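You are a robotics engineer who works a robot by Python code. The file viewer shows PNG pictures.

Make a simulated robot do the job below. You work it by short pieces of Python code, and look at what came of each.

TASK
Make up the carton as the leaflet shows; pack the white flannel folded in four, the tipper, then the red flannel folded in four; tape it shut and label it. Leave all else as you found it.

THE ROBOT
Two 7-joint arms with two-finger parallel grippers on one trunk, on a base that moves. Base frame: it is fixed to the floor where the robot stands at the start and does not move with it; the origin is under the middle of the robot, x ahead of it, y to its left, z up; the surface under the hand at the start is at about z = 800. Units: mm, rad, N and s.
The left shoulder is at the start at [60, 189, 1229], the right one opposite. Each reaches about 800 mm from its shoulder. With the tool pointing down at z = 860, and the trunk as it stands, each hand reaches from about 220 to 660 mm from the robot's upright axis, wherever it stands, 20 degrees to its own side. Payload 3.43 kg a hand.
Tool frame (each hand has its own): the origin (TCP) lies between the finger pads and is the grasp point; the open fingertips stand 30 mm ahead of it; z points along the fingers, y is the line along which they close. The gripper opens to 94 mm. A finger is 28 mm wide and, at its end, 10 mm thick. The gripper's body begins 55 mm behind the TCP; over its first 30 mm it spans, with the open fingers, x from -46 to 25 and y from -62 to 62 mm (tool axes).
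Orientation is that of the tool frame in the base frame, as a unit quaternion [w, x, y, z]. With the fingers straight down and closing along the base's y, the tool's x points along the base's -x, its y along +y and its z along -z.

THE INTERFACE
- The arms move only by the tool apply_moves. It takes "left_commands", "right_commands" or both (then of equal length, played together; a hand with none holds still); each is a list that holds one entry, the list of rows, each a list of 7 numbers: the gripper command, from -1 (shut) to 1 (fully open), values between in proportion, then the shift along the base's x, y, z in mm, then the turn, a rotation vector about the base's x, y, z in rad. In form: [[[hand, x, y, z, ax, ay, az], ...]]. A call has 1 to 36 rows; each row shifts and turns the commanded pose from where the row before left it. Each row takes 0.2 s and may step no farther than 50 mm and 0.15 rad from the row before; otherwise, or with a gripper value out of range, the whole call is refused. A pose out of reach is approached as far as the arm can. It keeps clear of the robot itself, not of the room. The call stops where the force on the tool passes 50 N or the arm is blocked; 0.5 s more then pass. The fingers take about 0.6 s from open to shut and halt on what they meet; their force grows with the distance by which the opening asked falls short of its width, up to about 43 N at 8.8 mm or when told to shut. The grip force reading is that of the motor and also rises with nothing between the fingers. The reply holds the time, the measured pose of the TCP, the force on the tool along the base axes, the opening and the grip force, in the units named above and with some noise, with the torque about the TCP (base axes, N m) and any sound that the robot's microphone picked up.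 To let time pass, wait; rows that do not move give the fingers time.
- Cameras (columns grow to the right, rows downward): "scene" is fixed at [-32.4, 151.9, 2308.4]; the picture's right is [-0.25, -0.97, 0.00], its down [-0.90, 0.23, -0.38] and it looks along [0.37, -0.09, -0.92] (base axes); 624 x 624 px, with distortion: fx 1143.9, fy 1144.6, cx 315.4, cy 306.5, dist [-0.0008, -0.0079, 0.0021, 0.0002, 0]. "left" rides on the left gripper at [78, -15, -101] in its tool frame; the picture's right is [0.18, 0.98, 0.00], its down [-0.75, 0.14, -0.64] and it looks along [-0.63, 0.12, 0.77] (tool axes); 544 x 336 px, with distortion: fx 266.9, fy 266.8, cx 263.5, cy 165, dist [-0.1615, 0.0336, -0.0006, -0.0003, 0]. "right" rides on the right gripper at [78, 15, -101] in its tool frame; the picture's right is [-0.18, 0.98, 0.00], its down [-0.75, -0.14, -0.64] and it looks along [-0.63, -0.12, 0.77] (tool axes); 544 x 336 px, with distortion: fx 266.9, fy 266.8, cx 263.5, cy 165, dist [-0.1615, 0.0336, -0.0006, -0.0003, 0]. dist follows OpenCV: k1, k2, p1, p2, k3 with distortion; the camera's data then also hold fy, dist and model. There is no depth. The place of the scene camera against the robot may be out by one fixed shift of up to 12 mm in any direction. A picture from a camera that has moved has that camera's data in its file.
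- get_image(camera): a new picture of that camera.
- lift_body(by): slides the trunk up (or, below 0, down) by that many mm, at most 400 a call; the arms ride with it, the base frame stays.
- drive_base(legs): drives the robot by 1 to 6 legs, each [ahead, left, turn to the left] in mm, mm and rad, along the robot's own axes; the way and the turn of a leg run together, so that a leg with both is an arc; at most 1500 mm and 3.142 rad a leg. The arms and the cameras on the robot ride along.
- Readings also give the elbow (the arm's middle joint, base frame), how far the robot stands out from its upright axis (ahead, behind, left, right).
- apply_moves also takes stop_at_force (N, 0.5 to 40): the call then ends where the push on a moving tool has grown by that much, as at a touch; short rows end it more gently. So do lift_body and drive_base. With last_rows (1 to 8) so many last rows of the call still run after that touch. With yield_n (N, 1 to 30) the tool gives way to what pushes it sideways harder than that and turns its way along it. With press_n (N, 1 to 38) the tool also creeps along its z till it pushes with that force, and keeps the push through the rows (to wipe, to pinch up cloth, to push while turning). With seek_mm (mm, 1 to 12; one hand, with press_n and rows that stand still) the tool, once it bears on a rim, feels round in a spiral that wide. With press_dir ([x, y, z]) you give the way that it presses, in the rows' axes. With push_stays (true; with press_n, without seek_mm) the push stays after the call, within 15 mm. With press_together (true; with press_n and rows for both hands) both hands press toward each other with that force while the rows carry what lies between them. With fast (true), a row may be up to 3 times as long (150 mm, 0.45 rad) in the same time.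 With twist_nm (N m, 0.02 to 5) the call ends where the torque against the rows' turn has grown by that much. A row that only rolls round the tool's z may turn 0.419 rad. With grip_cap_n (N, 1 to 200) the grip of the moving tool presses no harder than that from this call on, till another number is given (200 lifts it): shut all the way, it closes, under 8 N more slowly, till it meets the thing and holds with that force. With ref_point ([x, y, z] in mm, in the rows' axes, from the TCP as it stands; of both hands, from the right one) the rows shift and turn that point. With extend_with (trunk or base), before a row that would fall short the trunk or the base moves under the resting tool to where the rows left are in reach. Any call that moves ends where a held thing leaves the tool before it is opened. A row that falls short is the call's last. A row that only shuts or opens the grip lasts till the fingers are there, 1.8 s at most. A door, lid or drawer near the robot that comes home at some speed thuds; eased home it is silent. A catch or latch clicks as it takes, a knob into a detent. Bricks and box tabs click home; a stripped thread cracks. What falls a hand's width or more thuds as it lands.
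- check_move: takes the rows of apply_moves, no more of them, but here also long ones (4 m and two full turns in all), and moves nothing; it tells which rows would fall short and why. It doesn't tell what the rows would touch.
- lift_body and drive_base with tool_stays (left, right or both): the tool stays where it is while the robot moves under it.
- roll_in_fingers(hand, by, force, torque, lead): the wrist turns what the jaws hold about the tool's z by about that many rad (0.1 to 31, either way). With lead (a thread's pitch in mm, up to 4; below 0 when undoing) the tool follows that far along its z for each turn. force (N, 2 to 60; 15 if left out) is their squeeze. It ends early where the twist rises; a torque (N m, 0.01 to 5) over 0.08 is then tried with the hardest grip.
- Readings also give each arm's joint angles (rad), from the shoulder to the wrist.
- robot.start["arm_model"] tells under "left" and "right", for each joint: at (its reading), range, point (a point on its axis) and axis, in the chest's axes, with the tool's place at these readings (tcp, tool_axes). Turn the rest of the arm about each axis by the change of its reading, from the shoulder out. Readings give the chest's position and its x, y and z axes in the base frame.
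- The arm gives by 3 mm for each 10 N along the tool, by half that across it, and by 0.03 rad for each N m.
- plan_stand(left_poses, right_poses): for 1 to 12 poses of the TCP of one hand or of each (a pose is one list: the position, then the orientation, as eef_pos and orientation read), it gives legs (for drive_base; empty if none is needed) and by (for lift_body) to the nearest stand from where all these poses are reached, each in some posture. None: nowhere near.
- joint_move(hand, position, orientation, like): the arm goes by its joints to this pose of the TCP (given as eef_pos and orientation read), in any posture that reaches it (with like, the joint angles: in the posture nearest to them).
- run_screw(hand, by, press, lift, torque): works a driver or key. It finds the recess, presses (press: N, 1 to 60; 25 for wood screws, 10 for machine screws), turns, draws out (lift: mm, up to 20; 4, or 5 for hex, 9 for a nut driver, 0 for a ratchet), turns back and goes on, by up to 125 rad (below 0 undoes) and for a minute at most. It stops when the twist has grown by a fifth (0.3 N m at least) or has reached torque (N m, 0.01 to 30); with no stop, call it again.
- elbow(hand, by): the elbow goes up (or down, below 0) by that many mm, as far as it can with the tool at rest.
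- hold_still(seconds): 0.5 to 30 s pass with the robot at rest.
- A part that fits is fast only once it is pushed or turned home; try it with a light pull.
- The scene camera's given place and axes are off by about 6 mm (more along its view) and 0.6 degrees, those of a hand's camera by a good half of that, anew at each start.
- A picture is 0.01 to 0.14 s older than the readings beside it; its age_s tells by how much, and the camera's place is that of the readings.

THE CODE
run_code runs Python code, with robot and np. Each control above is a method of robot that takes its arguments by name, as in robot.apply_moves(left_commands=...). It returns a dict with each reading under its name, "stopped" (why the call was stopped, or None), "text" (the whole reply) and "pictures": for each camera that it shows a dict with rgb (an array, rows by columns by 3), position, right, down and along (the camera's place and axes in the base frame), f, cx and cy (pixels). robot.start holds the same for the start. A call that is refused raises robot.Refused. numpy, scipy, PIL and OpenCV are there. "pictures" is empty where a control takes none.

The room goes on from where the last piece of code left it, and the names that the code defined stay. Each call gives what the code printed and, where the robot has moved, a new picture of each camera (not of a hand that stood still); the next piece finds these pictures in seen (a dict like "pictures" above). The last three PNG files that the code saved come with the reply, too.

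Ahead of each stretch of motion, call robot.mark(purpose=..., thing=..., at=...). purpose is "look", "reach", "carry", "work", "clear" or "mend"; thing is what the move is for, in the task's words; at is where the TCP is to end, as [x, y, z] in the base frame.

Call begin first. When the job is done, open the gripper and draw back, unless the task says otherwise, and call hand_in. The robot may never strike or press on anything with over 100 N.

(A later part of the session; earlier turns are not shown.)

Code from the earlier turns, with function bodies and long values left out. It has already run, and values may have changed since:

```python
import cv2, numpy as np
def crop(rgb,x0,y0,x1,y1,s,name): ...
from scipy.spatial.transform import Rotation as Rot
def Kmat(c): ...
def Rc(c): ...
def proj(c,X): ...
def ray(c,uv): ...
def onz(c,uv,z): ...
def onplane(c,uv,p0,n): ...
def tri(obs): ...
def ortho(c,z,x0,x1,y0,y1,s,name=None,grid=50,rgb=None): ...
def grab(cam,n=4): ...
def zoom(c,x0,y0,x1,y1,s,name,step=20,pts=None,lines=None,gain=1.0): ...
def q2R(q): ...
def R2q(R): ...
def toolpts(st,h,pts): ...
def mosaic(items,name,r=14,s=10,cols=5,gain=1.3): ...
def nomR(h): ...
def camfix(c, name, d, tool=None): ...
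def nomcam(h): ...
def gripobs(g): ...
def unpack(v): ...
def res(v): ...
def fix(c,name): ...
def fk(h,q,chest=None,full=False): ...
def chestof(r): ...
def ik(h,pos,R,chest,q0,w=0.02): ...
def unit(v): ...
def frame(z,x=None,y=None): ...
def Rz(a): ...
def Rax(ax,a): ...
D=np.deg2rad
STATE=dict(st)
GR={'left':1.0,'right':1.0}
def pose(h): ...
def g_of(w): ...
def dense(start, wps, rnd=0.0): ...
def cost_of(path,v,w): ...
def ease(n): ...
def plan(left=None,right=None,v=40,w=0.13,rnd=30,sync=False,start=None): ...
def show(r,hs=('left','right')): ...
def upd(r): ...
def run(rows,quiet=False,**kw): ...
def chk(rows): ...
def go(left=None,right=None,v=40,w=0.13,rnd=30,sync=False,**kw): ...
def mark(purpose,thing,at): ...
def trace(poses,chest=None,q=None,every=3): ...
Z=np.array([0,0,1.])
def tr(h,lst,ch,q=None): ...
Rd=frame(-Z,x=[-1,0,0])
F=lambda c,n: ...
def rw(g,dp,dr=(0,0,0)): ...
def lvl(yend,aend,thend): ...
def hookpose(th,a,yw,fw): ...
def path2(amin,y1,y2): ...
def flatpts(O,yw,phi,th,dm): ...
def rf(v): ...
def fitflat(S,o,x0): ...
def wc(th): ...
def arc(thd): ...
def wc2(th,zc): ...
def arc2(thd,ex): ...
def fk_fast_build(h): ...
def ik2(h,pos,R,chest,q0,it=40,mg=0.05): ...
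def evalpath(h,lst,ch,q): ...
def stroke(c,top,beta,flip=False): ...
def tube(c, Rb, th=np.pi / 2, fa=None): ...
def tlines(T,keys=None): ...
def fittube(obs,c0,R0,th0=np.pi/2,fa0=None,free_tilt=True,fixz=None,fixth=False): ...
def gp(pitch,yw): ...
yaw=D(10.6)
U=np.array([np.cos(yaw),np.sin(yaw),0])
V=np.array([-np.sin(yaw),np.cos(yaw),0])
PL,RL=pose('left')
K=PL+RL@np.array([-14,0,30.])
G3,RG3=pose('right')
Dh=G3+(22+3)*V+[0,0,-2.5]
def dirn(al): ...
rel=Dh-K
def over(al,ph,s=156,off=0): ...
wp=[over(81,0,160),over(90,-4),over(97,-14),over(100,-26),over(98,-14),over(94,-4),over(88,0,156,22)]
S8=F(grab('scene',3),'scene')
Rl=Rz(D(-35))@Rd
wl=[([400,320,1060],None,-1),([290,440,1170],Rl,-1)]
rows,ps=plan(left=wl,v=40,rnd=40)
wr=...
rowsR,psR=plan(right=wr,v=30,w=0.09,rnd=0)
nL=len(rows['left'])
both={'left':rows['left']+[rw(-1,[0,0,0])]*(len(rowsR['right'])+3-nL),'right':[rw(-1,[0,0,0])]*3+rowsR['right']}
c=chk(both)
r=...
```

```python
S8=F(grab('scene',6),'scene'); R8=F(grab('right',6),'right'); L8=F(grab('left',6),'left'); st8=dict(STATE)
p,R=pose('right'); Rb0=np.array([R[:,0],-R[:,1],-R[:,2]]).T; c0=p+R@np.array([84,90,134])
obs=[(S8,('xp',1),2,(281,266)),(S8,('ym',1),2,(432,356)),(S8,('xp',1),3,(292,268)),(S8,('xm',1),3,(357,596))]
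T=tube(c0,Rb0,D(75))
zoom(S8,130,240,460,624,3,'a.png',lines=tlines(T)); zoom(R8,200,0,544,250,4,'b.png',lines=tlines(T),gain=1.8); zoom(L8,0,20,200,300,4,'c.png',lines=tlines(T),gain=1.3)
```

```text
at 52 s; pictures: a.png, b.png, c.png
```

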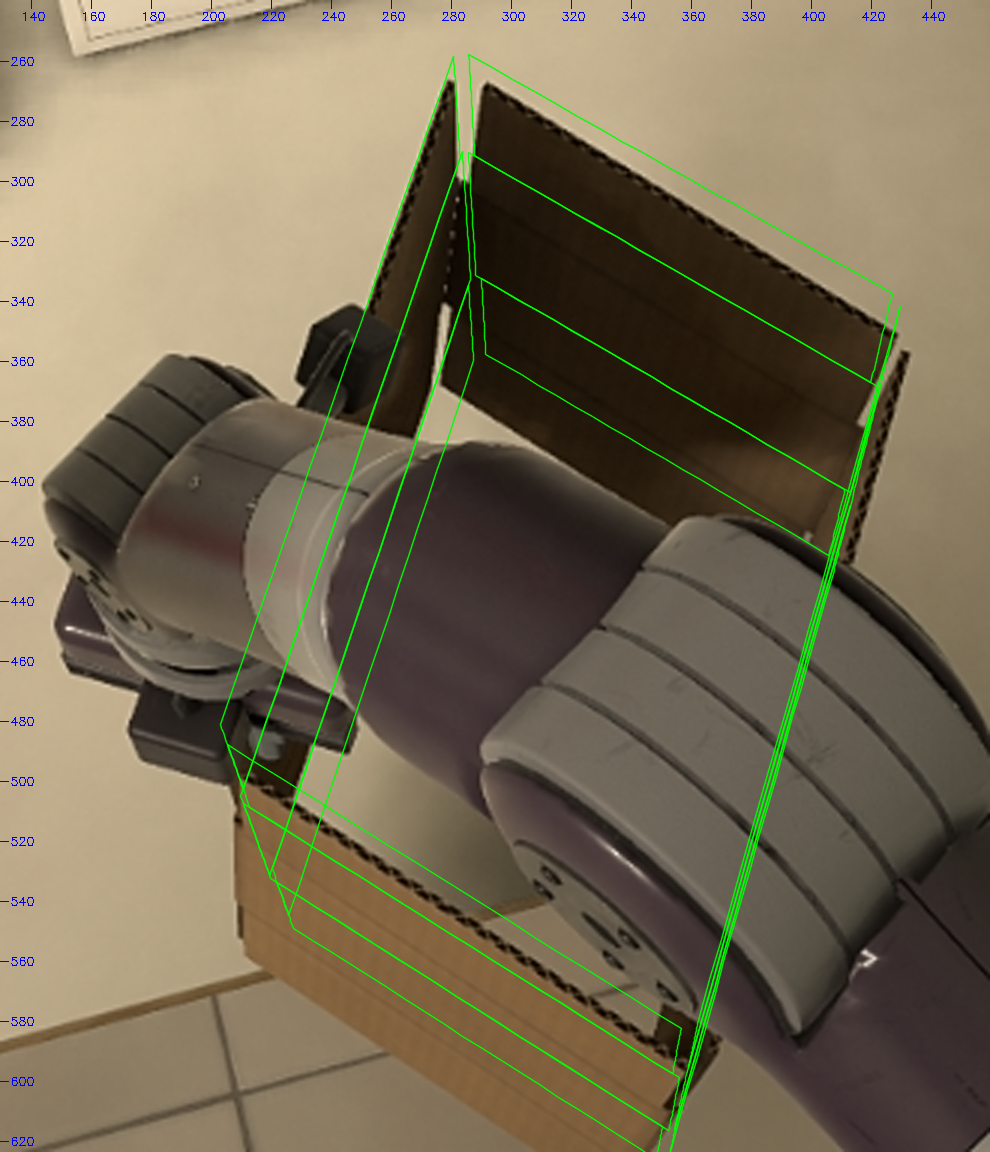

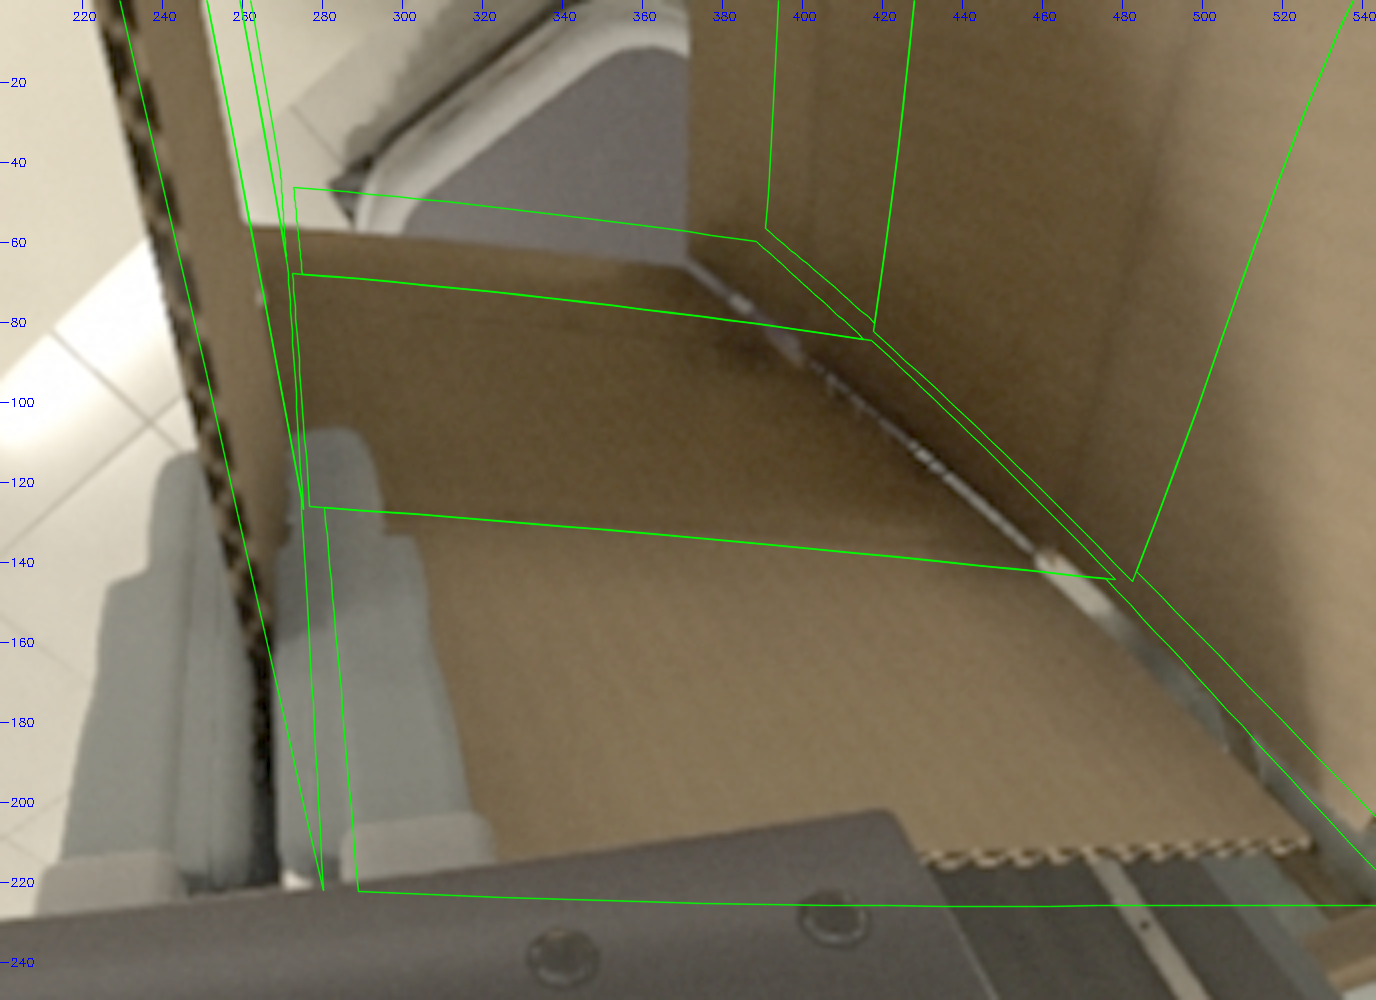

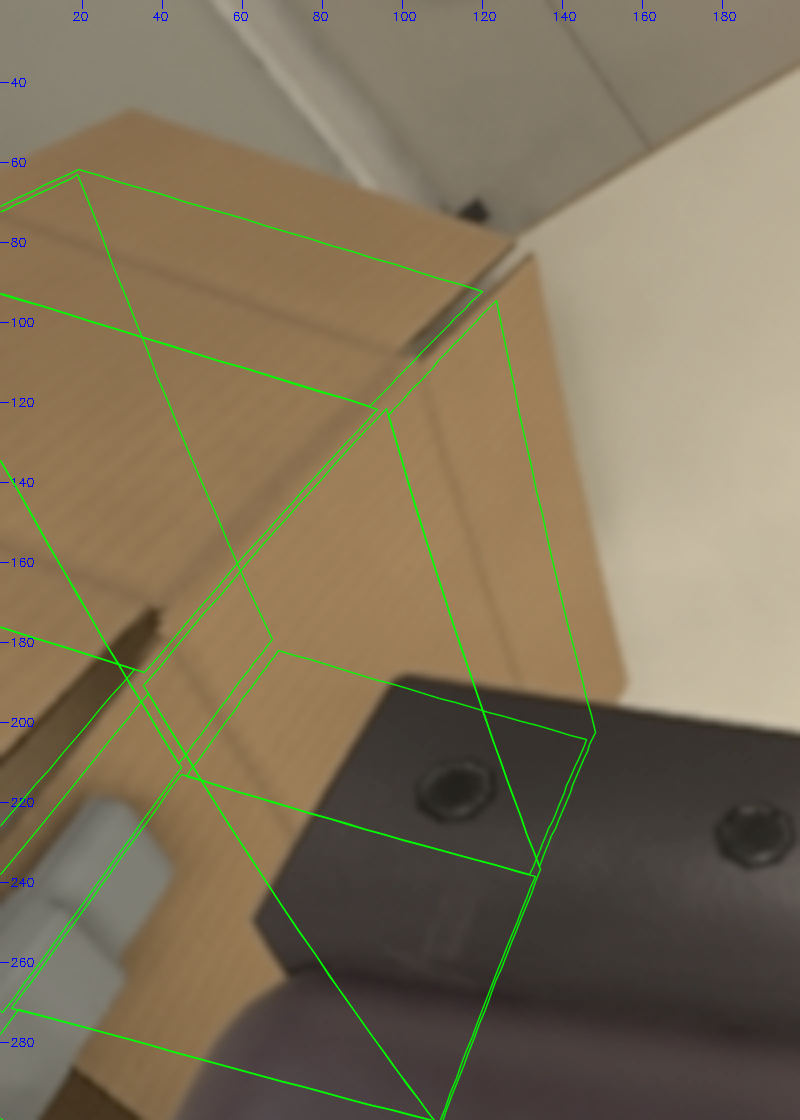

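```python
obs=[(S8,('yp',1),2,(280,266.5)),(S8,('xp',1),2,(291.5,267.5)),(S8,('xp',1),3,(428,351)),(S8,('ym',1),2,(431.5,357)),(S8,('xm',1),3,(357.5,595)),(S8,('xp',-1),2,(276.5,367.5)),(S8,('xm',-1),2,(211.5,557)),
(L8,('xm',-1),3,(32.5,46.5)),(L8,('xm',-1),2,(128,79.5)),(L8,('yp',-1),3,(133,83)),(L8,('yp',-1),2,(156.5,189)),(L8,('xm',1),1,(37.5,172)),
(R8,('xm',-1),3,(370,66.5)),(R8,('xm',1),3,(527,211))]
o=fittube(obs,c0,Rb0,D(78),fa0={('yp',1):0}); T=tube(*o)
print({k:v[2:,2].round(1).tolist() for k,v in T.items() if isinstance(k,tuple) and k[1]==-1}); print('z axis in tool',R.T@o[1][:,2],'centre in tool',R.T@(o[0]-p))
```

```text
c [ 320.7   76.3 1021.9] x [ 0.855 -0.517 -0.035] z [-0.007 -0.078  0.997] yaw -31.2 th 74.6 {('yp', 1): np.float64(-4.3)} res [-0.6  2.1 -1.4  2.5 -0.9  3.5 -1.8  1.7 -1.  -1.5  1.5  1.9 -0.1  0.8  0.2  1.1  2.7  2.6  1.2  1.4 -0.2  3.5  0.5  3.2  2.8  1.5  2.3 -2. ]
{('yp', -1): [867.6, 876.5], ('ym', -1): [856.9, 865.8], ('xp', -1): [870.1, 860.0], ('xm', -1): [879.4, 869.2]}
z axis in tool [ 0.035  0.066 -0.997] centre in tool [ 73.271  84.05  153.202]
at 52 s; pictures: none, as the robot has not moved
```

```python
mark('carry','carton',p+[140,0,-65])
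r=upd(robot.drive_base(legs=[[140,0,0]])); print(r['robot x, y, heading'],r['stopped'])
p2,R2=pose('right'); zt=(R2@R.T)@o[1][:,2]; rv=np.cross(zt,Z); Rn=Rz(D(-1.5))@Rot.from_rotvec(rv).as_matrix()@R2
go(right=[(p2+[0,0,-48],Rn,-1)],v=20)
r=run({'right':[rw(-1,[0,0,-3])]*14},stop_at_force=2.5)
```

```text
[-9.9, 100.0, 0.005] None
t=55.6 stopped: None
  right [ 440.3  186.5 1126.3] z [-0.   -0.07 -1.  ] F [0.1, -0.2, -1.5] T [0.2, 0.05, 0.02] open 7.2 24.3 q [-0.63, 1.19, -0.19, 1.52, -0.1, 0.66, -1.87]
  > right joints allow a turn about the tool's z of: [4.887, -1.047]
t=58.3 stopped: stopped in row 11 (right hand): the force on the tool changed by as much as was asked; the commanded pose now lies on the row's line, as far along as the tool got
  right [ 440.2  186.6 1101. ] z [-0.   -0.08 -1.  ] F [0.3, -0.2, 0.2] T [0.15, 0.1, 0.01] open 7.2 24.3 q [-0.63, 1.25, -0.18, 1.48, -0.1, 0.64, -1.87]
  > right joints allow a turn about the tool's z of: [4.887, -1.047]
  > stopped in row 11 (right hand): the force on the tool changed by as much as was asked; the commanded pose now lies on the row's line, as far along as the tool got
at 58 s; pictures: scene, right, left
```

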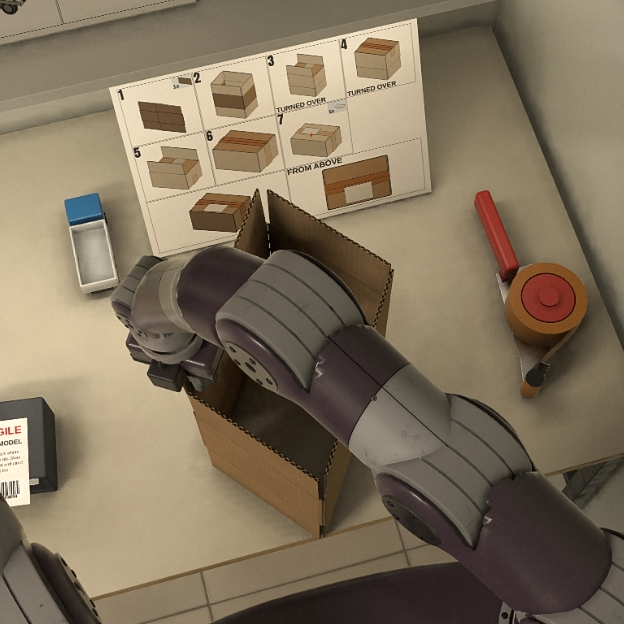

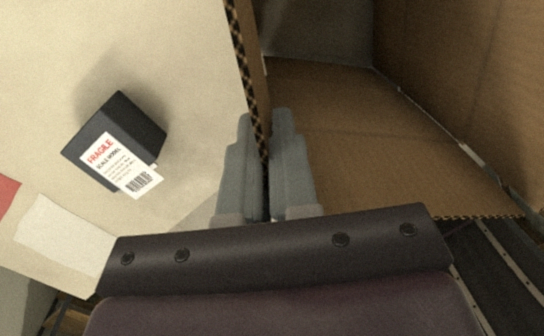

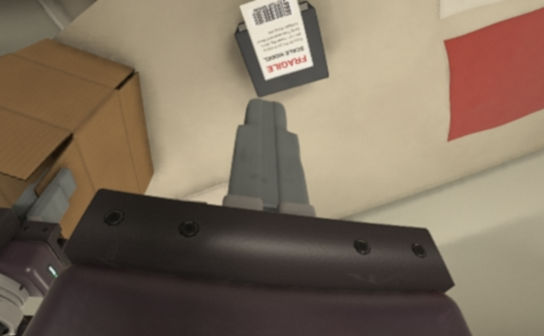

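```python
def ev(a): return np.array([np.cos(D(a)),np.sin(D(a)),0])
def down(xyaw,tilt=0,tdir=0): return Rax(np.cross(-Z,ev(tdir)),D(tilt))@frame(-Z,x=ev(xyaw))
p,R=pose('right'); c=np.array([460,64,0.]); g30=g_of(34)
mark('clear','carton',p+[0,0,65])
run({'right':[rw(g30,[0,0,0]),rw(g30,[0,0,0])]},quiet=True)
RRs=down(-137.7,15,42.3); pr=c+130*ev(-32.7)+[0,0,1152]-20*ev(42.3)
RLs=down(42.3); pl=c-130*ev(-32.7)+[0,0,1165]
rowsR,_=plan(right=[(p+[0,4,66],None,g30),(pr+[-30,30,8],Rz(0.3)@RRs,g_of(50)),(pr,RRs,g_of(50))],rnd=20)
rowsL,_=plan(left=[(pl+[10,120,10],Rz(0.7)@RLs,g_of(50)),(pl,RLs,g_of(50))])
def merge(rl,rr,dl=0,dr=0):
    gl0,gr0=GR['left'],GR['right']
    rl=[rw(gl0,[0,0,0])]*dl+rl; rr=[rw(gr0,[0,0,0])]*dr+rr; n=max(len(rl),len(rr))
    return {'left':rl+[rw(rl[-1][0],[0,0,0])]*(n-len(rl)),'right':rr+[rw(rr[-1][0],[0,0,0])]*(n-len(rr))}
both=merge(rowsL['left'],rowsR['right'],dl=5); print(len(rowsL['left']),len(rowsR['right'])); cc=chk(both)
if 'every row' in cc['text']:
    mark('reach','carton',pr); r=run(both)
```

```text
15 17
20 rows: every row is in reach
t=64.2 stopped: None
  left [ 350.6  134.5 1166.2] z [-0.  0. -1.] F [0.9, 0.0, 0.1] T [-0.01, 0.13, 0.01] open 50.8 0.1 q [-0.48, 0.28, 0.85, 1.61, 0.0, 0.4, -1.92]
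  right [ 553.8  -20.4 1150.7] z [ 0.19  0.17 -0.97] F [-0.2, -0.1, 0.2] T [0.02, -0.02, 0.0] open 50.2 0.1 q [-0.07, 1.07, -0.11, 1.6, 0.42, 0.4, -1.03]
  > left joints allow a turn about the tool's z of: [1.047, -4.887]
  > right joints allow a turn about the tool's z of: [4.014, -1.92]
at 64 s; pictures: scene, right, left
```

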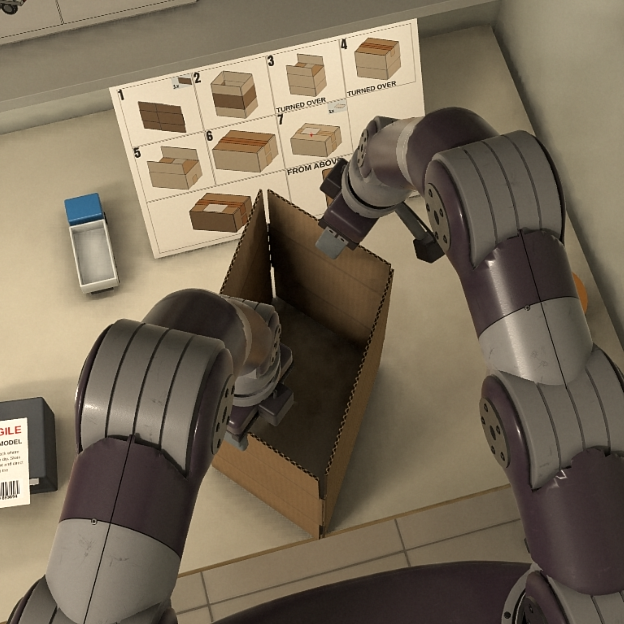

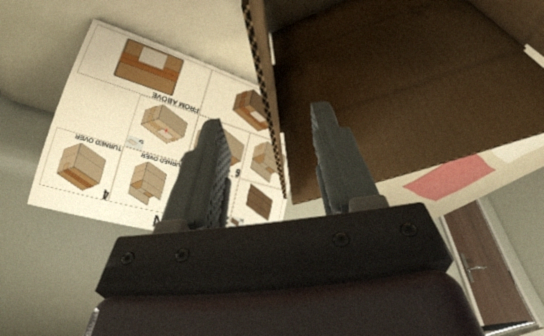

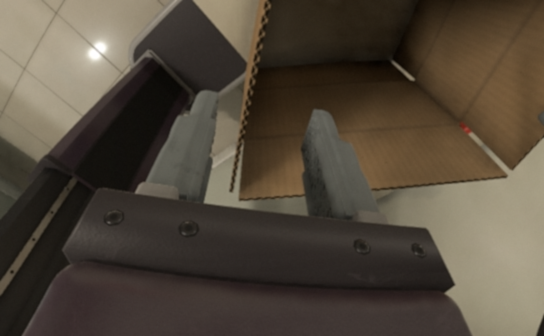

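```python
S9=F(grab('scene',6),'scene'); R9=F(grab('right',6),'right'); L9=F(grab('left',6),'left'); st9=dict(STATE)
obs=[(S9,('yp',1),2,(262.5,189)),(S9,('xp',1),2,(268.5,189.5)),(S9,('xp',1),3,(391.5,265)),(S9,('ym',1),2,(393.5,269)),(S9,('xm',1),3,(319,478.5)),(S9,('ym',1),3,(324,476)),(S9,('xm',-1),3,(319,537.5)),(S9,('xm',-1),2,(213,463)),
(L9,('xm',1),3,(231,192)),(L9,('ym',1),3,(239,199)),(L9,('ym',1),2,(507,176)),(L9,('xp',1),3,(513,170)),(R9,('xp',1),2,(286,198))]
mosaic([(a,u) for a,_,_,u in obs],'m.png',gain=1.6)
o=fittube(obs,[460,64,955.7],Rz(D(-32.7)),D(75),free_tilt=False,fixz=955.7); T=tube(*o)
for h,k in(('left','xm'),('right','xp')):
    p,R=pose(h); m=T[(k,1)][2:].mean(0); print(h,m.round(1),R.T@(m-p))
```

```text
c [457.1  65.5 955.7] x [ 0.848 -0.53   0.   ] z [0. 0. 1.] yaw -32.0 th 72.3 {} res [ 0.2  0.8 -1.1  0.2 -2.9  2.1 -2.9  1.7 -1.8  0.8 -1.7  0.9 -1.1  1.3 -0.1  0.2  2.1  2.3 -1.4  1.5  5.9  3.9  4.3  4.4 -1.7 -5.2]
left [ 345.9  135.5 1108.4] [-2.75  -3.792 57.813]
right [ 568.4   -4.5 1108.4] [-9.853  2.059 46.401]
at 64 s; pictures: m.png
```

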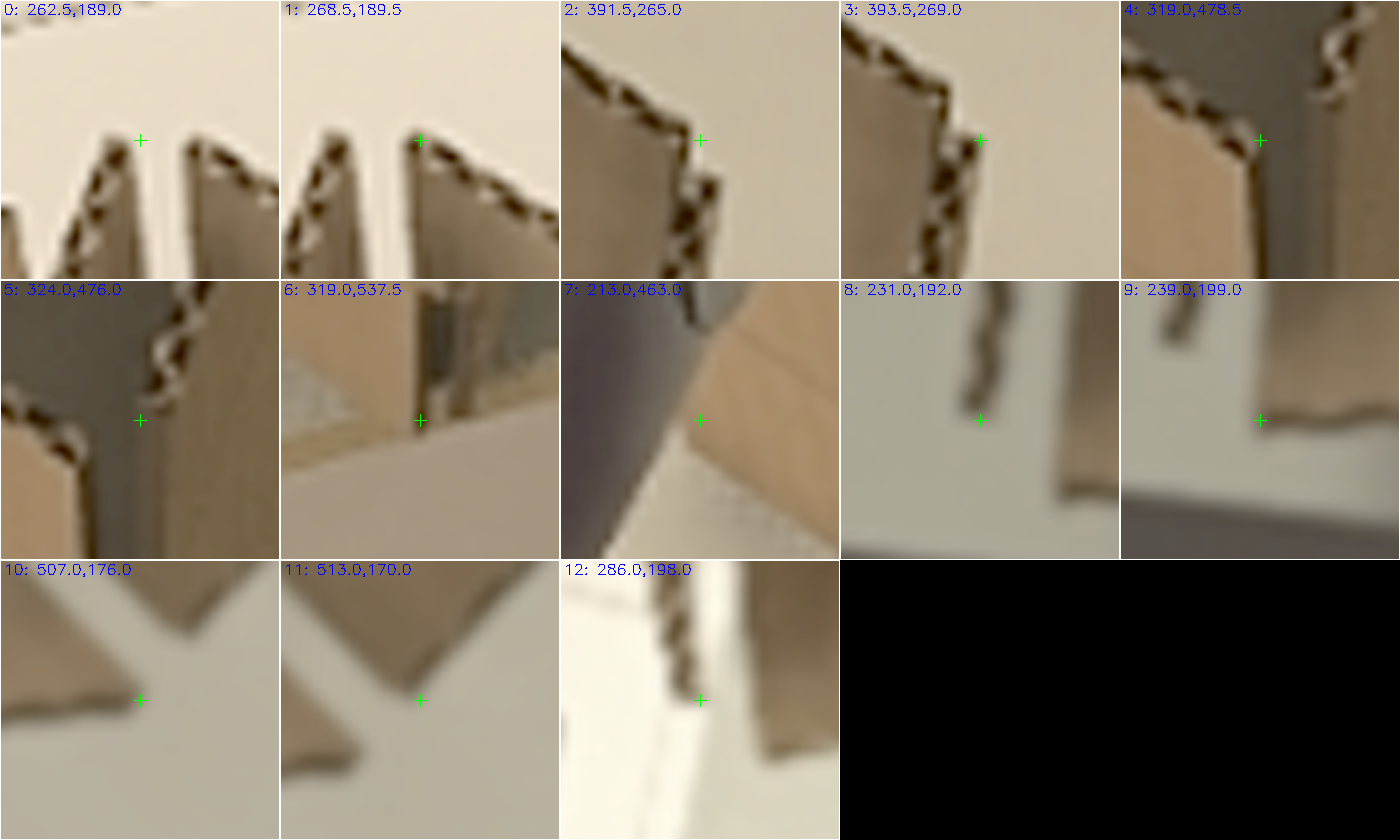

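```python
c=np.array([457.3,65.3,0]); ZG=1086
def shear(cc,lyaw,th,z,tl=15,g=-1):
    return (cc-131*ev(lyaw)+[0,0,z],down(lyaw+th),g),(cc+131*ev(lyaw)+[0,0,z],down(lyaw+th-180,tl,lyaw+th),g)
l_,r_=shear(c,-32,72.3,ZG,g=g_of(50))
mark('reach','carton',r_[0])
go(left=[((l_[0]+pose('left')[0])/2,l_[1],g_of(50)),(l_[0],l_[1],g_of(30))],right=[((r_[0]+pose('right')[0])/2,r_[1],g_of(50)),(r_[0],r_[1],g_of(30))],v=25,sync=True,quiet=True)
r=run({h:[rw(-1,[0,0,0])]*3 for h in('left','right')},grip_cap_n=20)
A_=[shear(c+[12*s,0,0],-32-22*s,72.3+(150-72.3)*s,ZG+6*min(1,4*s)) for s in np.linspace(0,1,9)[1:]]
B_=[shear(c+[12+8*s,0,0],-54+20*s,150-62*s,ZG+6-6*max(0,4*s-3)) for s in np.linspace(0,1,9)[1:]]
rows,ps=plan(left=[x[0] for x in A_+B_],right=[x[1] for x in A_+B_],v=25,w=0.09,sync=True); cc=chk(rows)
```

```text
t=67.7 stopped: None
  left [ 344.5  136.2 1085.6] z [-0.01  0.01 -1.  ] F [-3.8, 2.5, 1.2] T [0.22, 0.3, 0.07] open 7.0 32.5 q [-0.48, 0.5, 0.92, 1.49, -0.02, 0.24, -1.94]
  right [ 569.    -4.6 1086.5] z [ 0.2   0.16 -0.97] F [3.6, -2.3, -0.1] T [-0.06, -0.22, -0.06] open 7.2 26.4 q [-0.1, 1.25, -0.09, 1.44, 0.41, 0.35, -0.97]
  > left joints allow a turn about the tool's z of: [1.047, -4.887]
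  > right joints allow a turn about the tool's z of: [3.84, -1.92]
20 rows: every row is in reach
at 68 s; pictures: scene, right, left
```

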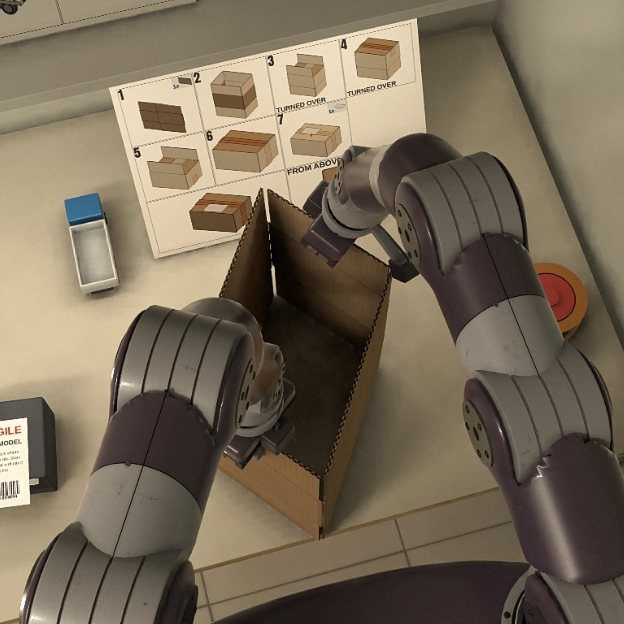

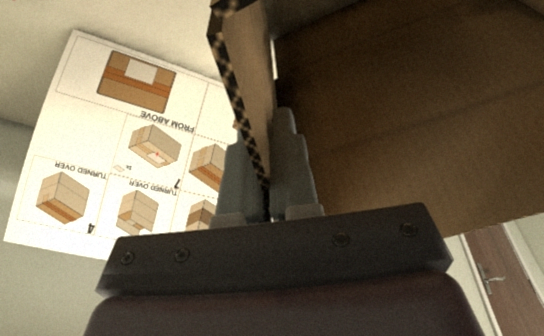

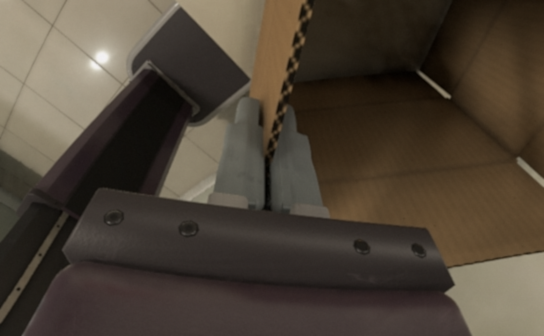

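```python
def shear(cc,lyaw,th,z,tl=15,g=-1,hd=132.8):
    return (cc-hd*ev(lyaw)+[0,0,z],down(lyaw+th),g),(cc+hd*ev(lyaw)+[0,0,z],down(lyaw+th-180,tl,lyaw+th),g)
A_=[shear(c+[12*s,0,0],-32-22*s,72.3+(150-72.3)*s,ZG+6*min(1,4*s),hd=133-0.8*s) for s in np.linspace(0,1,9)[1:]]
B_=[shear(c+[12+8*s,0,0],-54+20*s,150-60*s,ZG+6-5*max(0,4*s-3)) for s in np.linspace(0,1,9)[1:]]
mark('work','carton',A_[-1][1][0])
r=go(left=[x[0] for x in A_],right=[x[1] for x in A_],v=25,w=0.09,sync=True)
Sx=grab('scene',2); zoom(Sx,100,100,500,600,1.6,'a.png')
robot.hold_still(seconds=1.0)
mark('work','carton',B_[-1][1][0])
r=go(left=[x[0] for x in B_],right=[x[1] for x in B_],v=25,w=0.09,sync=True)
```

```text
t=71.1 stopped: None
  left [ 389.1  172.  1090.5] z [-0.01  0.01 -1.  ] F [-8.7, 3.6, -0.9] T [-0.02, 0.69, -0.65] open 12.5 23.3 q [-0.34, 0.56, 0.86, 1.41, -0.02, 0.33, -1.14]
  right [ 550.5  -42.5 1092.8] z [-0.01  0.25 -0.97] F [8.9, -3.1, -1.0] T [-0.01, -0.61, -0.81] open 13.0 22.9 q [0.01, 1.27, -0.08, 1.3, 0.4, 0.69, -1.98]
  > left joints allow a turn about the tool's z of: [1.745, -4.014]
  > right joints allow a turn about the tool's z of: [4.887, -0.873]
t=74.4 stopped: None
  left [ 368.4  140.2 1087.1] z [-0.   -0.01 -1.  ] F [-4.8, 3.7, -0.7] T [0.03, 0.53, 0.0] open 8.5 18.1 q [-0.43, 0.53, 0.89, 1.44, 0.04, 0.28, -1.75]
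  right [ 585.5   -9.4 1087.4] z [ 0.15  0.23 -0.96] F [5.3, -3.3, 0.3] T [-0.11, -0.46, -0.05] open 7.8 18.9 q [-0.06, 1.3, -0.07, 1.25, 0.45, 0.53, -1.31]
  > left joints allow a turn about the tool's z of: [1.222, -4.712]
  > right joints allow a turn about the tool's z of: [4.189, -1.571]
at 74 s; pictures: scene, right, left, a.png
```

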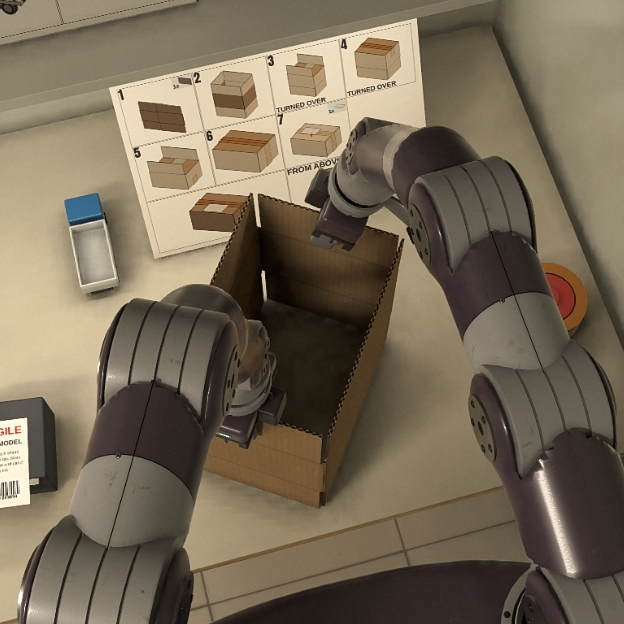

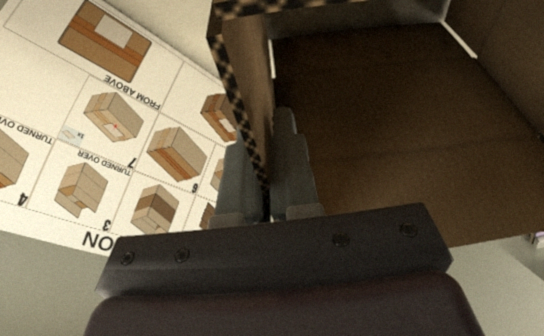

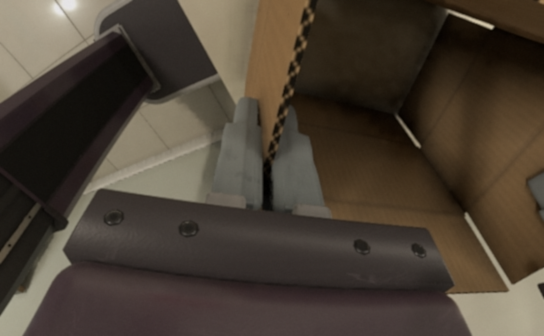

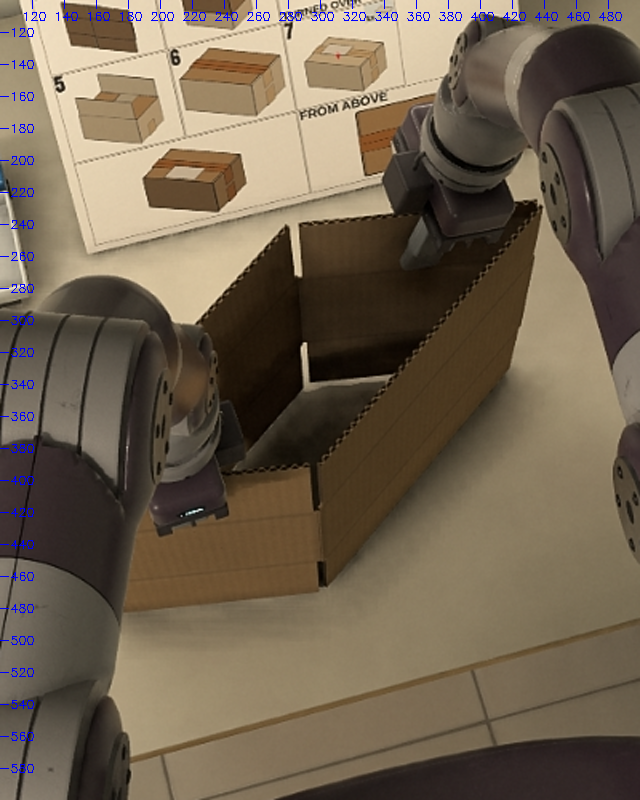

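```python
c=np.array([477,65.4,0]); ly=-34
pl,Rl=pose('left'); pr,Rr=pose('right'); g26=g_of(28)
mark('clear','carton',pr+[0,0,60])
run({'left':[rw(g26,-1.2*ev(ly)-0.5*Z),rw(g26,[0,0,0])],'right':[rw(g26,1.2*ev(ly)-0.5*Z),rw(g26,[0,0,0])]},quiet=True)
RLf=down(ly+180); RRf=Rax(np.cross(-Z,ev(ly+90)),D(13))@down(ly-12)
ZH=800+155.7+63
def tipto(R,pt,loc): return np.array(pt)-R@np.array(loc,float)
pl1=tipto(RLf,c-(130+14)*ev(ly)+[0,0,ZH+100],(-14,0,30)); pr1=tipto(RRf,c+(130+14)*ev(ly)+[0,0,ZH+101],(-14,0,30))
rows,ps=plan(left=[(pl+[0,0,66],Rl,g26),(pl1,RLf,-1)],right=[(pr-66*Rr[:,2],Rr,g26),(pr1,RRf,-1)],v=30,rnd=10); cc=chk(rows)
if 'every row' in cc['text']:
    mark('reach','carton',pr1); r=run(rows)
```

```text
15 rows: every row is in reach
t=78.8 stopped: None
  left [ 346.2  153.6 1148.8] z [-0.    0.01 -1.  ] F [0.1, -0.3, -0.3] T [0.05, 0.03, 0.0] open 0.0 33.3 q [-0.43, 0.3, 0.87, 1.64, -0.01, 0.33, -0.15]
  right [ 602.6  -30.5 1148.1] z [ 0.12  0.19 -0.97] F [-0.3, 0.1, 0.0] T [0.01, -0.02, -0.01] open 0.0 22.0 q [-0.03, 1.2, -0.07, 1.19, 0.29, 0.7, -2.51]
  > left joints allow a turn about the tool's z of: [2.793, -3.142]
  > right joints allow a turn about the tool's z of: [5.411, -0.349]
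at 79 s; pictures: scene, right, left
```

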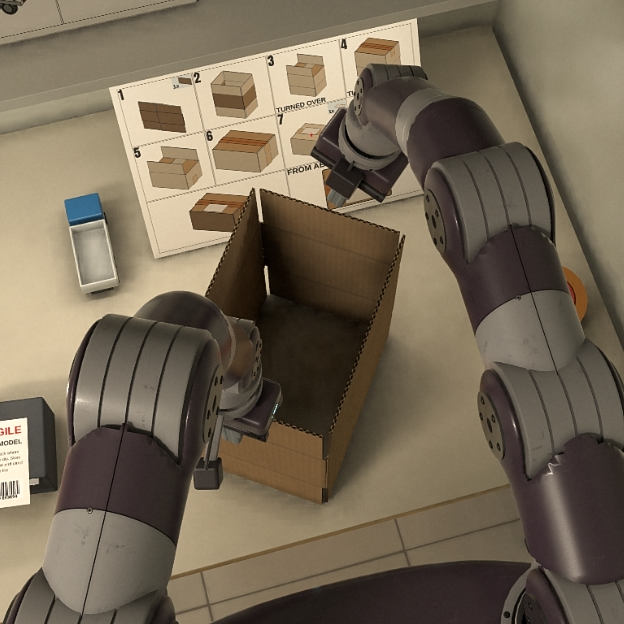

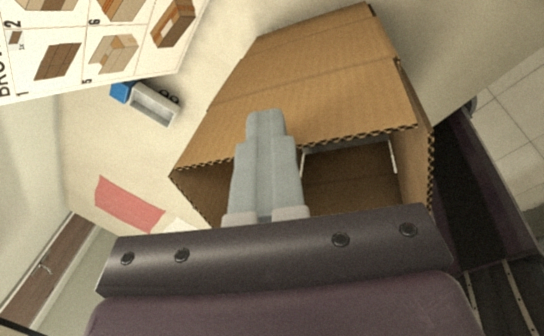

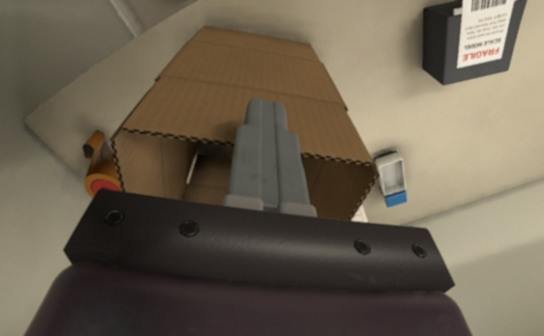

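```python
S10=F(grab('scene',6),'scene'); R10=F(grab('right',6),'right'); L10=F(grab('left',6),'left'); st10=dict(STATE)
obs=[(S10,('yp',1),2,(253.5,188)),(S10,('xp',1),2,(259,189)),(S10,('xp',1),3,(400,232.5)),(S10,('ym',1),2,(404,235)),(S10,('xm',1),3,(322.5,436)),(S10,('ym',1),3,(327,434)),(S10,('xm',-1),3,(322.5,501.5)),(S10,('ym',-1),2,(378.5,347)),
(L10,('xm',1),3,(121.5,129)),(L10,('xm',1),2,(376,165)),(L10,('xm',-1),3,(204,27)),(L10,('xm',-1),2,(310,44)),(R10,('xp',1),2,(173.5,169)),(R10,('xp',1),3,(417,125)),(R10,('xp',-1),2,(258.5,37)),(R10,('xp',-1),3,(365,2))]
mosaic([(a,u) for a,_,_,u in obs],'m.png',gain=1.6,cols=6,s=8)
o=fittube(obs[:7],[477,65,955.7],Rz(D(-34)),D(88),free_tilt=False,fixz=955.7)
o=fittube(obs[:7]+obs[8:],[477,65,955.7],Rz(D(-34)),D(88),free_tilt=False,fixz=955.7,fa0={('xm',1):0,('xp',1):0}); T=tube(*o)
zoom(S10,190,170,430,520,3,'a.png',lines=tlines(T))
```

```text
c [481.5  61.2 955.7] x [ 0.828 -0.56   0.   ] z [0. 0. 1.] yaw -34.1 th 90.7 {} res [ 1.5  1.3  0.9 -0.4 -0.5 -0.4 -2.   0.1 -0.1 -0.1  0.5 -1.3 -0.4  1.2]
c [481.7  63.9 955.7] x [ 0.836 -0.549  0.   ] z [0. 0. 1.] yaw -33.3 th 90.0 {('xm', 1): np.float64(-2.4), ('xp', 1): np.float64(0.8)} res [-2.1  1.3 -3.2  0.4 -4.5  0.2 -5.7 -0.1 -2.2  3.9 -0.5 -0.4 -1.1  1.9 -2.1  1.8 -0.   1.7 -0.6  2.8  0.5  4.6  4.8 -2.3  1.9 -2.9  1.3 -0.1  2.7 -1.1]
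at 79 s; pictures: m.png, a.png
```

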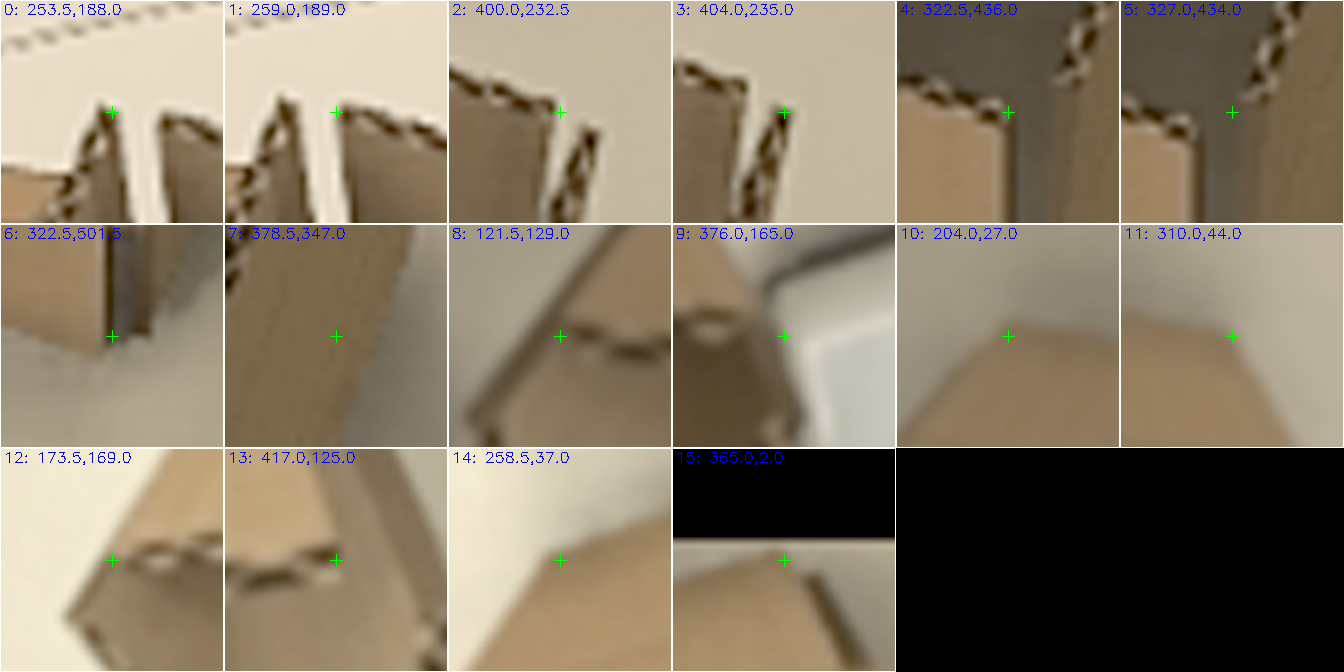

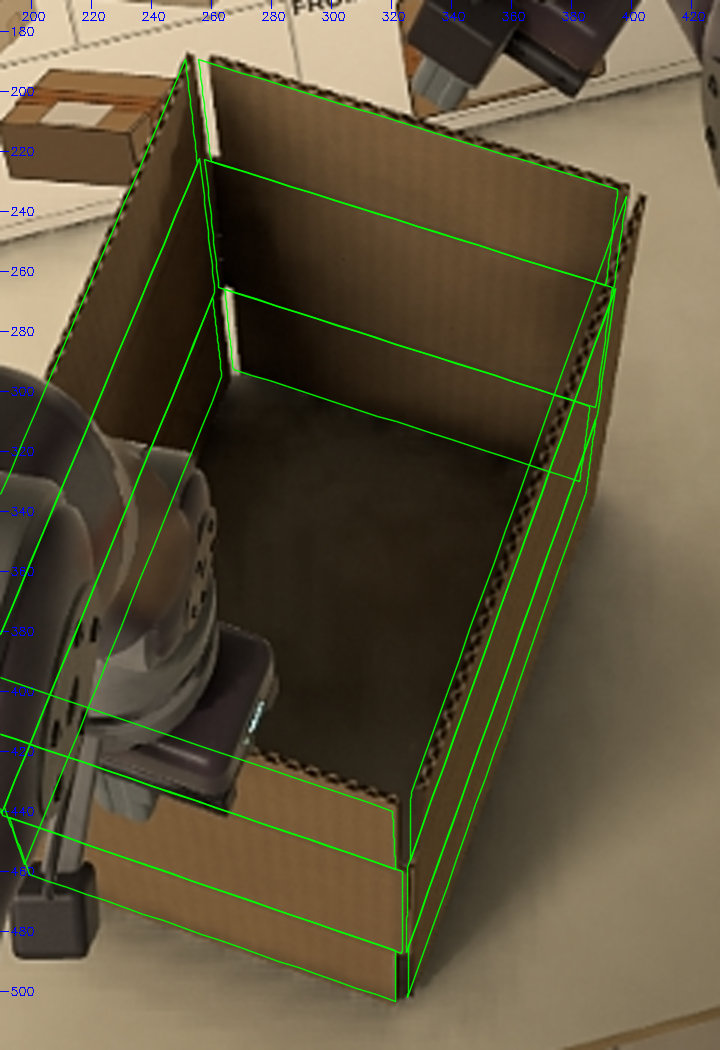

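```python
c=np.array([481,64,0]); ly=-33.6
def foldpt(al,r=72,r2=46):
    a=D(al)
    if al<=90: return r*np.sin(a)-3*np.cos(a),r*np.cos(a)+3*np.sin(a)
    rr=44+(r2-44)*min(1,(al-90)/30); return rr*np.sin(a)-3*np.cos(a)+28,rr*np.cos(a)+3*np.sin(a)
def shortpose(s,z,c,ly,ZH,RL_,RR_,off=5):
    return (tipto(RL_,c-(130-s)*ev(ly)+[0,0,ZH+z],(-14,0,30)),RL_,-1),(tipto(RR_,c+(130-s)*ev(ly)+off*ev(ly+90)+[0,0,ZH+z+2],(-14,0,30)),RR_,-1)
seq=[(-13,76)]+[foldpt(a) for a in (5,20,35,50,65,80,90,103,116,130)]
A_=[shortpose(s,z,c,ly,ZH,RLf,RRf) for s,z in seq]
rows,ps=plan(left=[x[0] for x in A_],right=[x[1] for x in A_],v=16,sync=True); cc=chk(rows)
if 'every row' in cc['text']:
    mark('work','carton',A_[-1][1][0]); r=run(rows)
    Sx=grab('scene',2); zoom(Sx,170,150,450,520,3,'a.png',gain=1.3)
    up=shortpose(62,60,c,ly,ZH,RLf,RRf); mark('clear','carton',up[1][0]); go(left=[up[0]],right=[up[1]],v=30,sync=True)
```

```text
13 rows: every row is in reach
t=81.7 stopped: None
  left [ 416.5  106.7 1022.1] z [ 0.   -0.01 -1.  ] F [2.5, -0.3, 3.2] T [-0.01, 0.04, 0.0] open 0.0 33.7 q [-0.46, 0.9, 0.74, 1.13, 0.01, 0.36, -0.14]
  right [ 543.    17.  1023.2] z [ 0.13  0.19 -0.97] F [0.0, 0.5, 3.8] T [-0.04, -0.04, 0.0] open 0.0 22.2 q [-0.14, 1.31, 0.1, 1.24, 0.48, 0.37, -2.64]
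  > left joints allow a turn about the tool's z of: [2.793, -3.142]
  > right joints allow a turn about the tool's z of: [5.585, -0.349]
t=83.0 stopped: None
  left [ 411.7  110.1 1107.6] z [-0.  0. -1.] F [0.7, -0.2, -0.3] T [0.01, 0.09, 0.0] open 0.0 32.8 q [-0.46, 0.63, 0.74, 1.32, -0.01, 0.45, -0.12]
  right [ 547.    14.7 1108.2] z [ 0.12  0.19 -0.97] F [-0.3, 0.1, -0.1] T [0.0, -0.02, -0.02] open 0.0 22.7 q [-0.13, 1.09, 0.1, 1.39, 0.4, 0.45, -2.55]
  > left joints allow a turn about the tool's z of: [2.793, -3.142]
  > right joints allow a turn about the tool's z of: [5.411, -0.349]
at 83 s; pictures: scene, right, left, a.png
```

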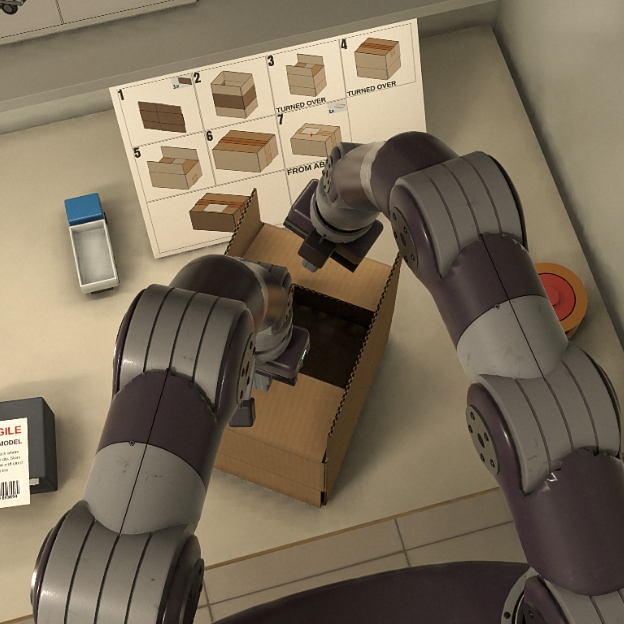

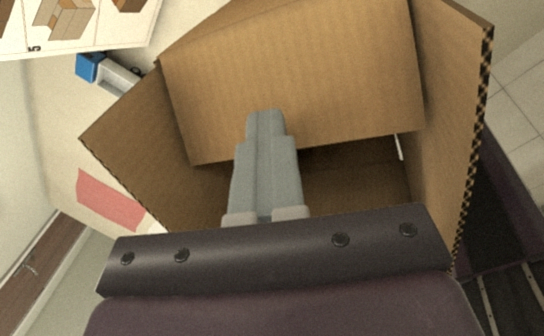

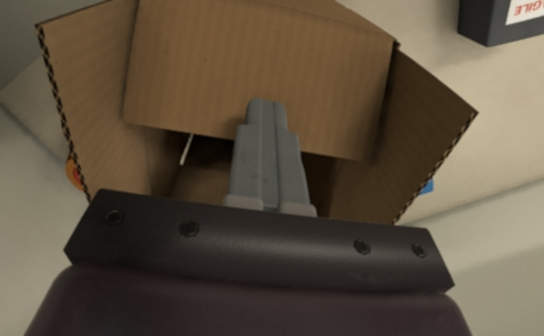

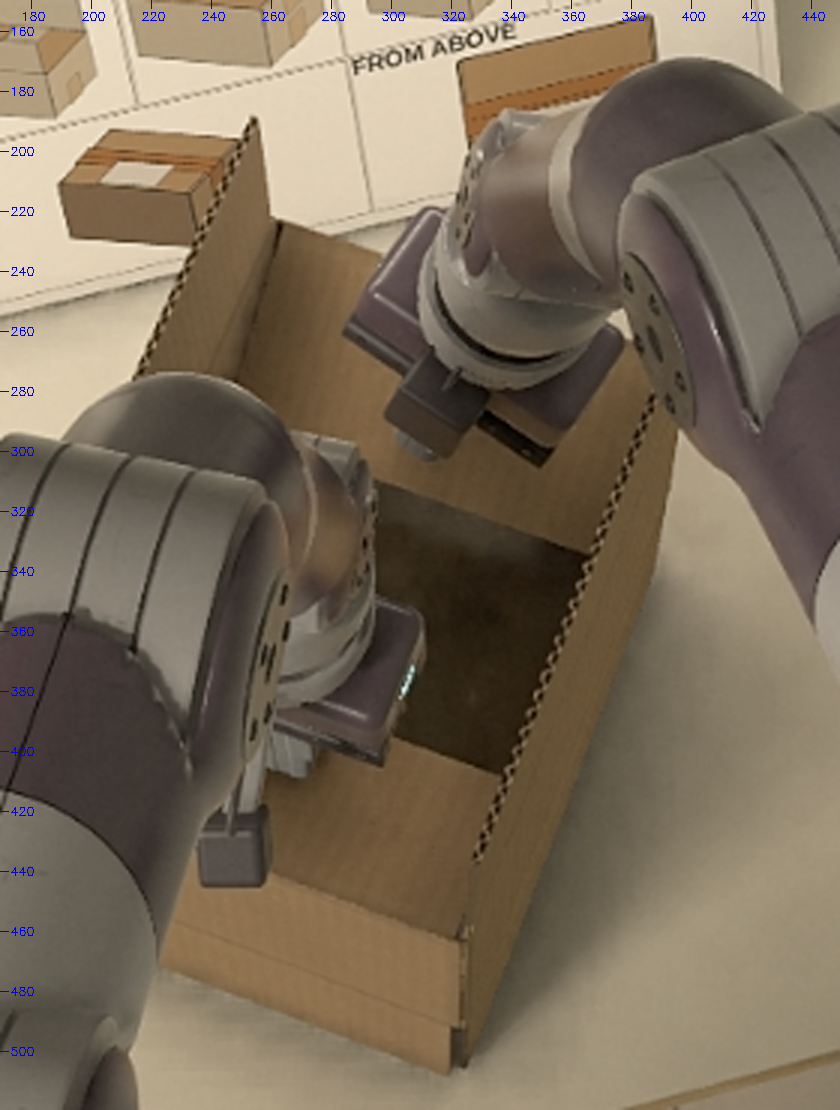

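```python
S11=F(grab('scene',6),'scene'); R11=F(grab('right',6),'right'); L11=F(grab('left',6),'left'); st11=dict(STATE)
obs=[(L11,('xm',1),3,(123.5,123)),(L11,('xm',1),2,(374,162)),(L11,('xm',1),1,(393,39)),(L11,('ym',1),3,(38,24)),(L11,('yp',1),3,(478,112)),(R11,('xp',1),2,(192,166)),(R11,('xp',1),3,(425,129)),(R11,('xp',1),1,(160,61)),(R11,('yp',1),2,(80,138)),(R11,('ym',1),2,(491,27))]
o=fittube(obs,[481,65,955.7],Rz(D(-34)),D(90),free_tilt=False,fixz=955.7,fa0={('xm',1):1.4,('xp',1):1.4,('yp',1):0,('ym',1):0}); T=tube(*o)
zoom(S11,190,170,430,520,3,'a.png',lines=tlines(T)); zoom(L11,0,0,544,240,2.5,'b.png',lines=tlines(T)); zoom(R11,0,0,544,240,2.5,'c.png',lines=tlines(T))
```

```text
c [480.   65.7 955.7] x [ 0.83  -0.557  0.   ] z [0. 0. 1.] yaw -33.9 th 89.1 {('xm', 1): np.float64(62.2), ('xp', 1): np.float64(63.2), ('yp', 1): np.float64(0.3), ('ym', 1): np.float64(-1.8)} res [ 0.   4.4 -2.8  5.4  5.3  5.  -5.6 -1.6  4.6  0.6  1.2  0.2  1.7  0.5  2.3 -1.6  7.1 -3.3 -4.3 -1.1]
at 83 s; pictures: a.png, b.png, c.png
```

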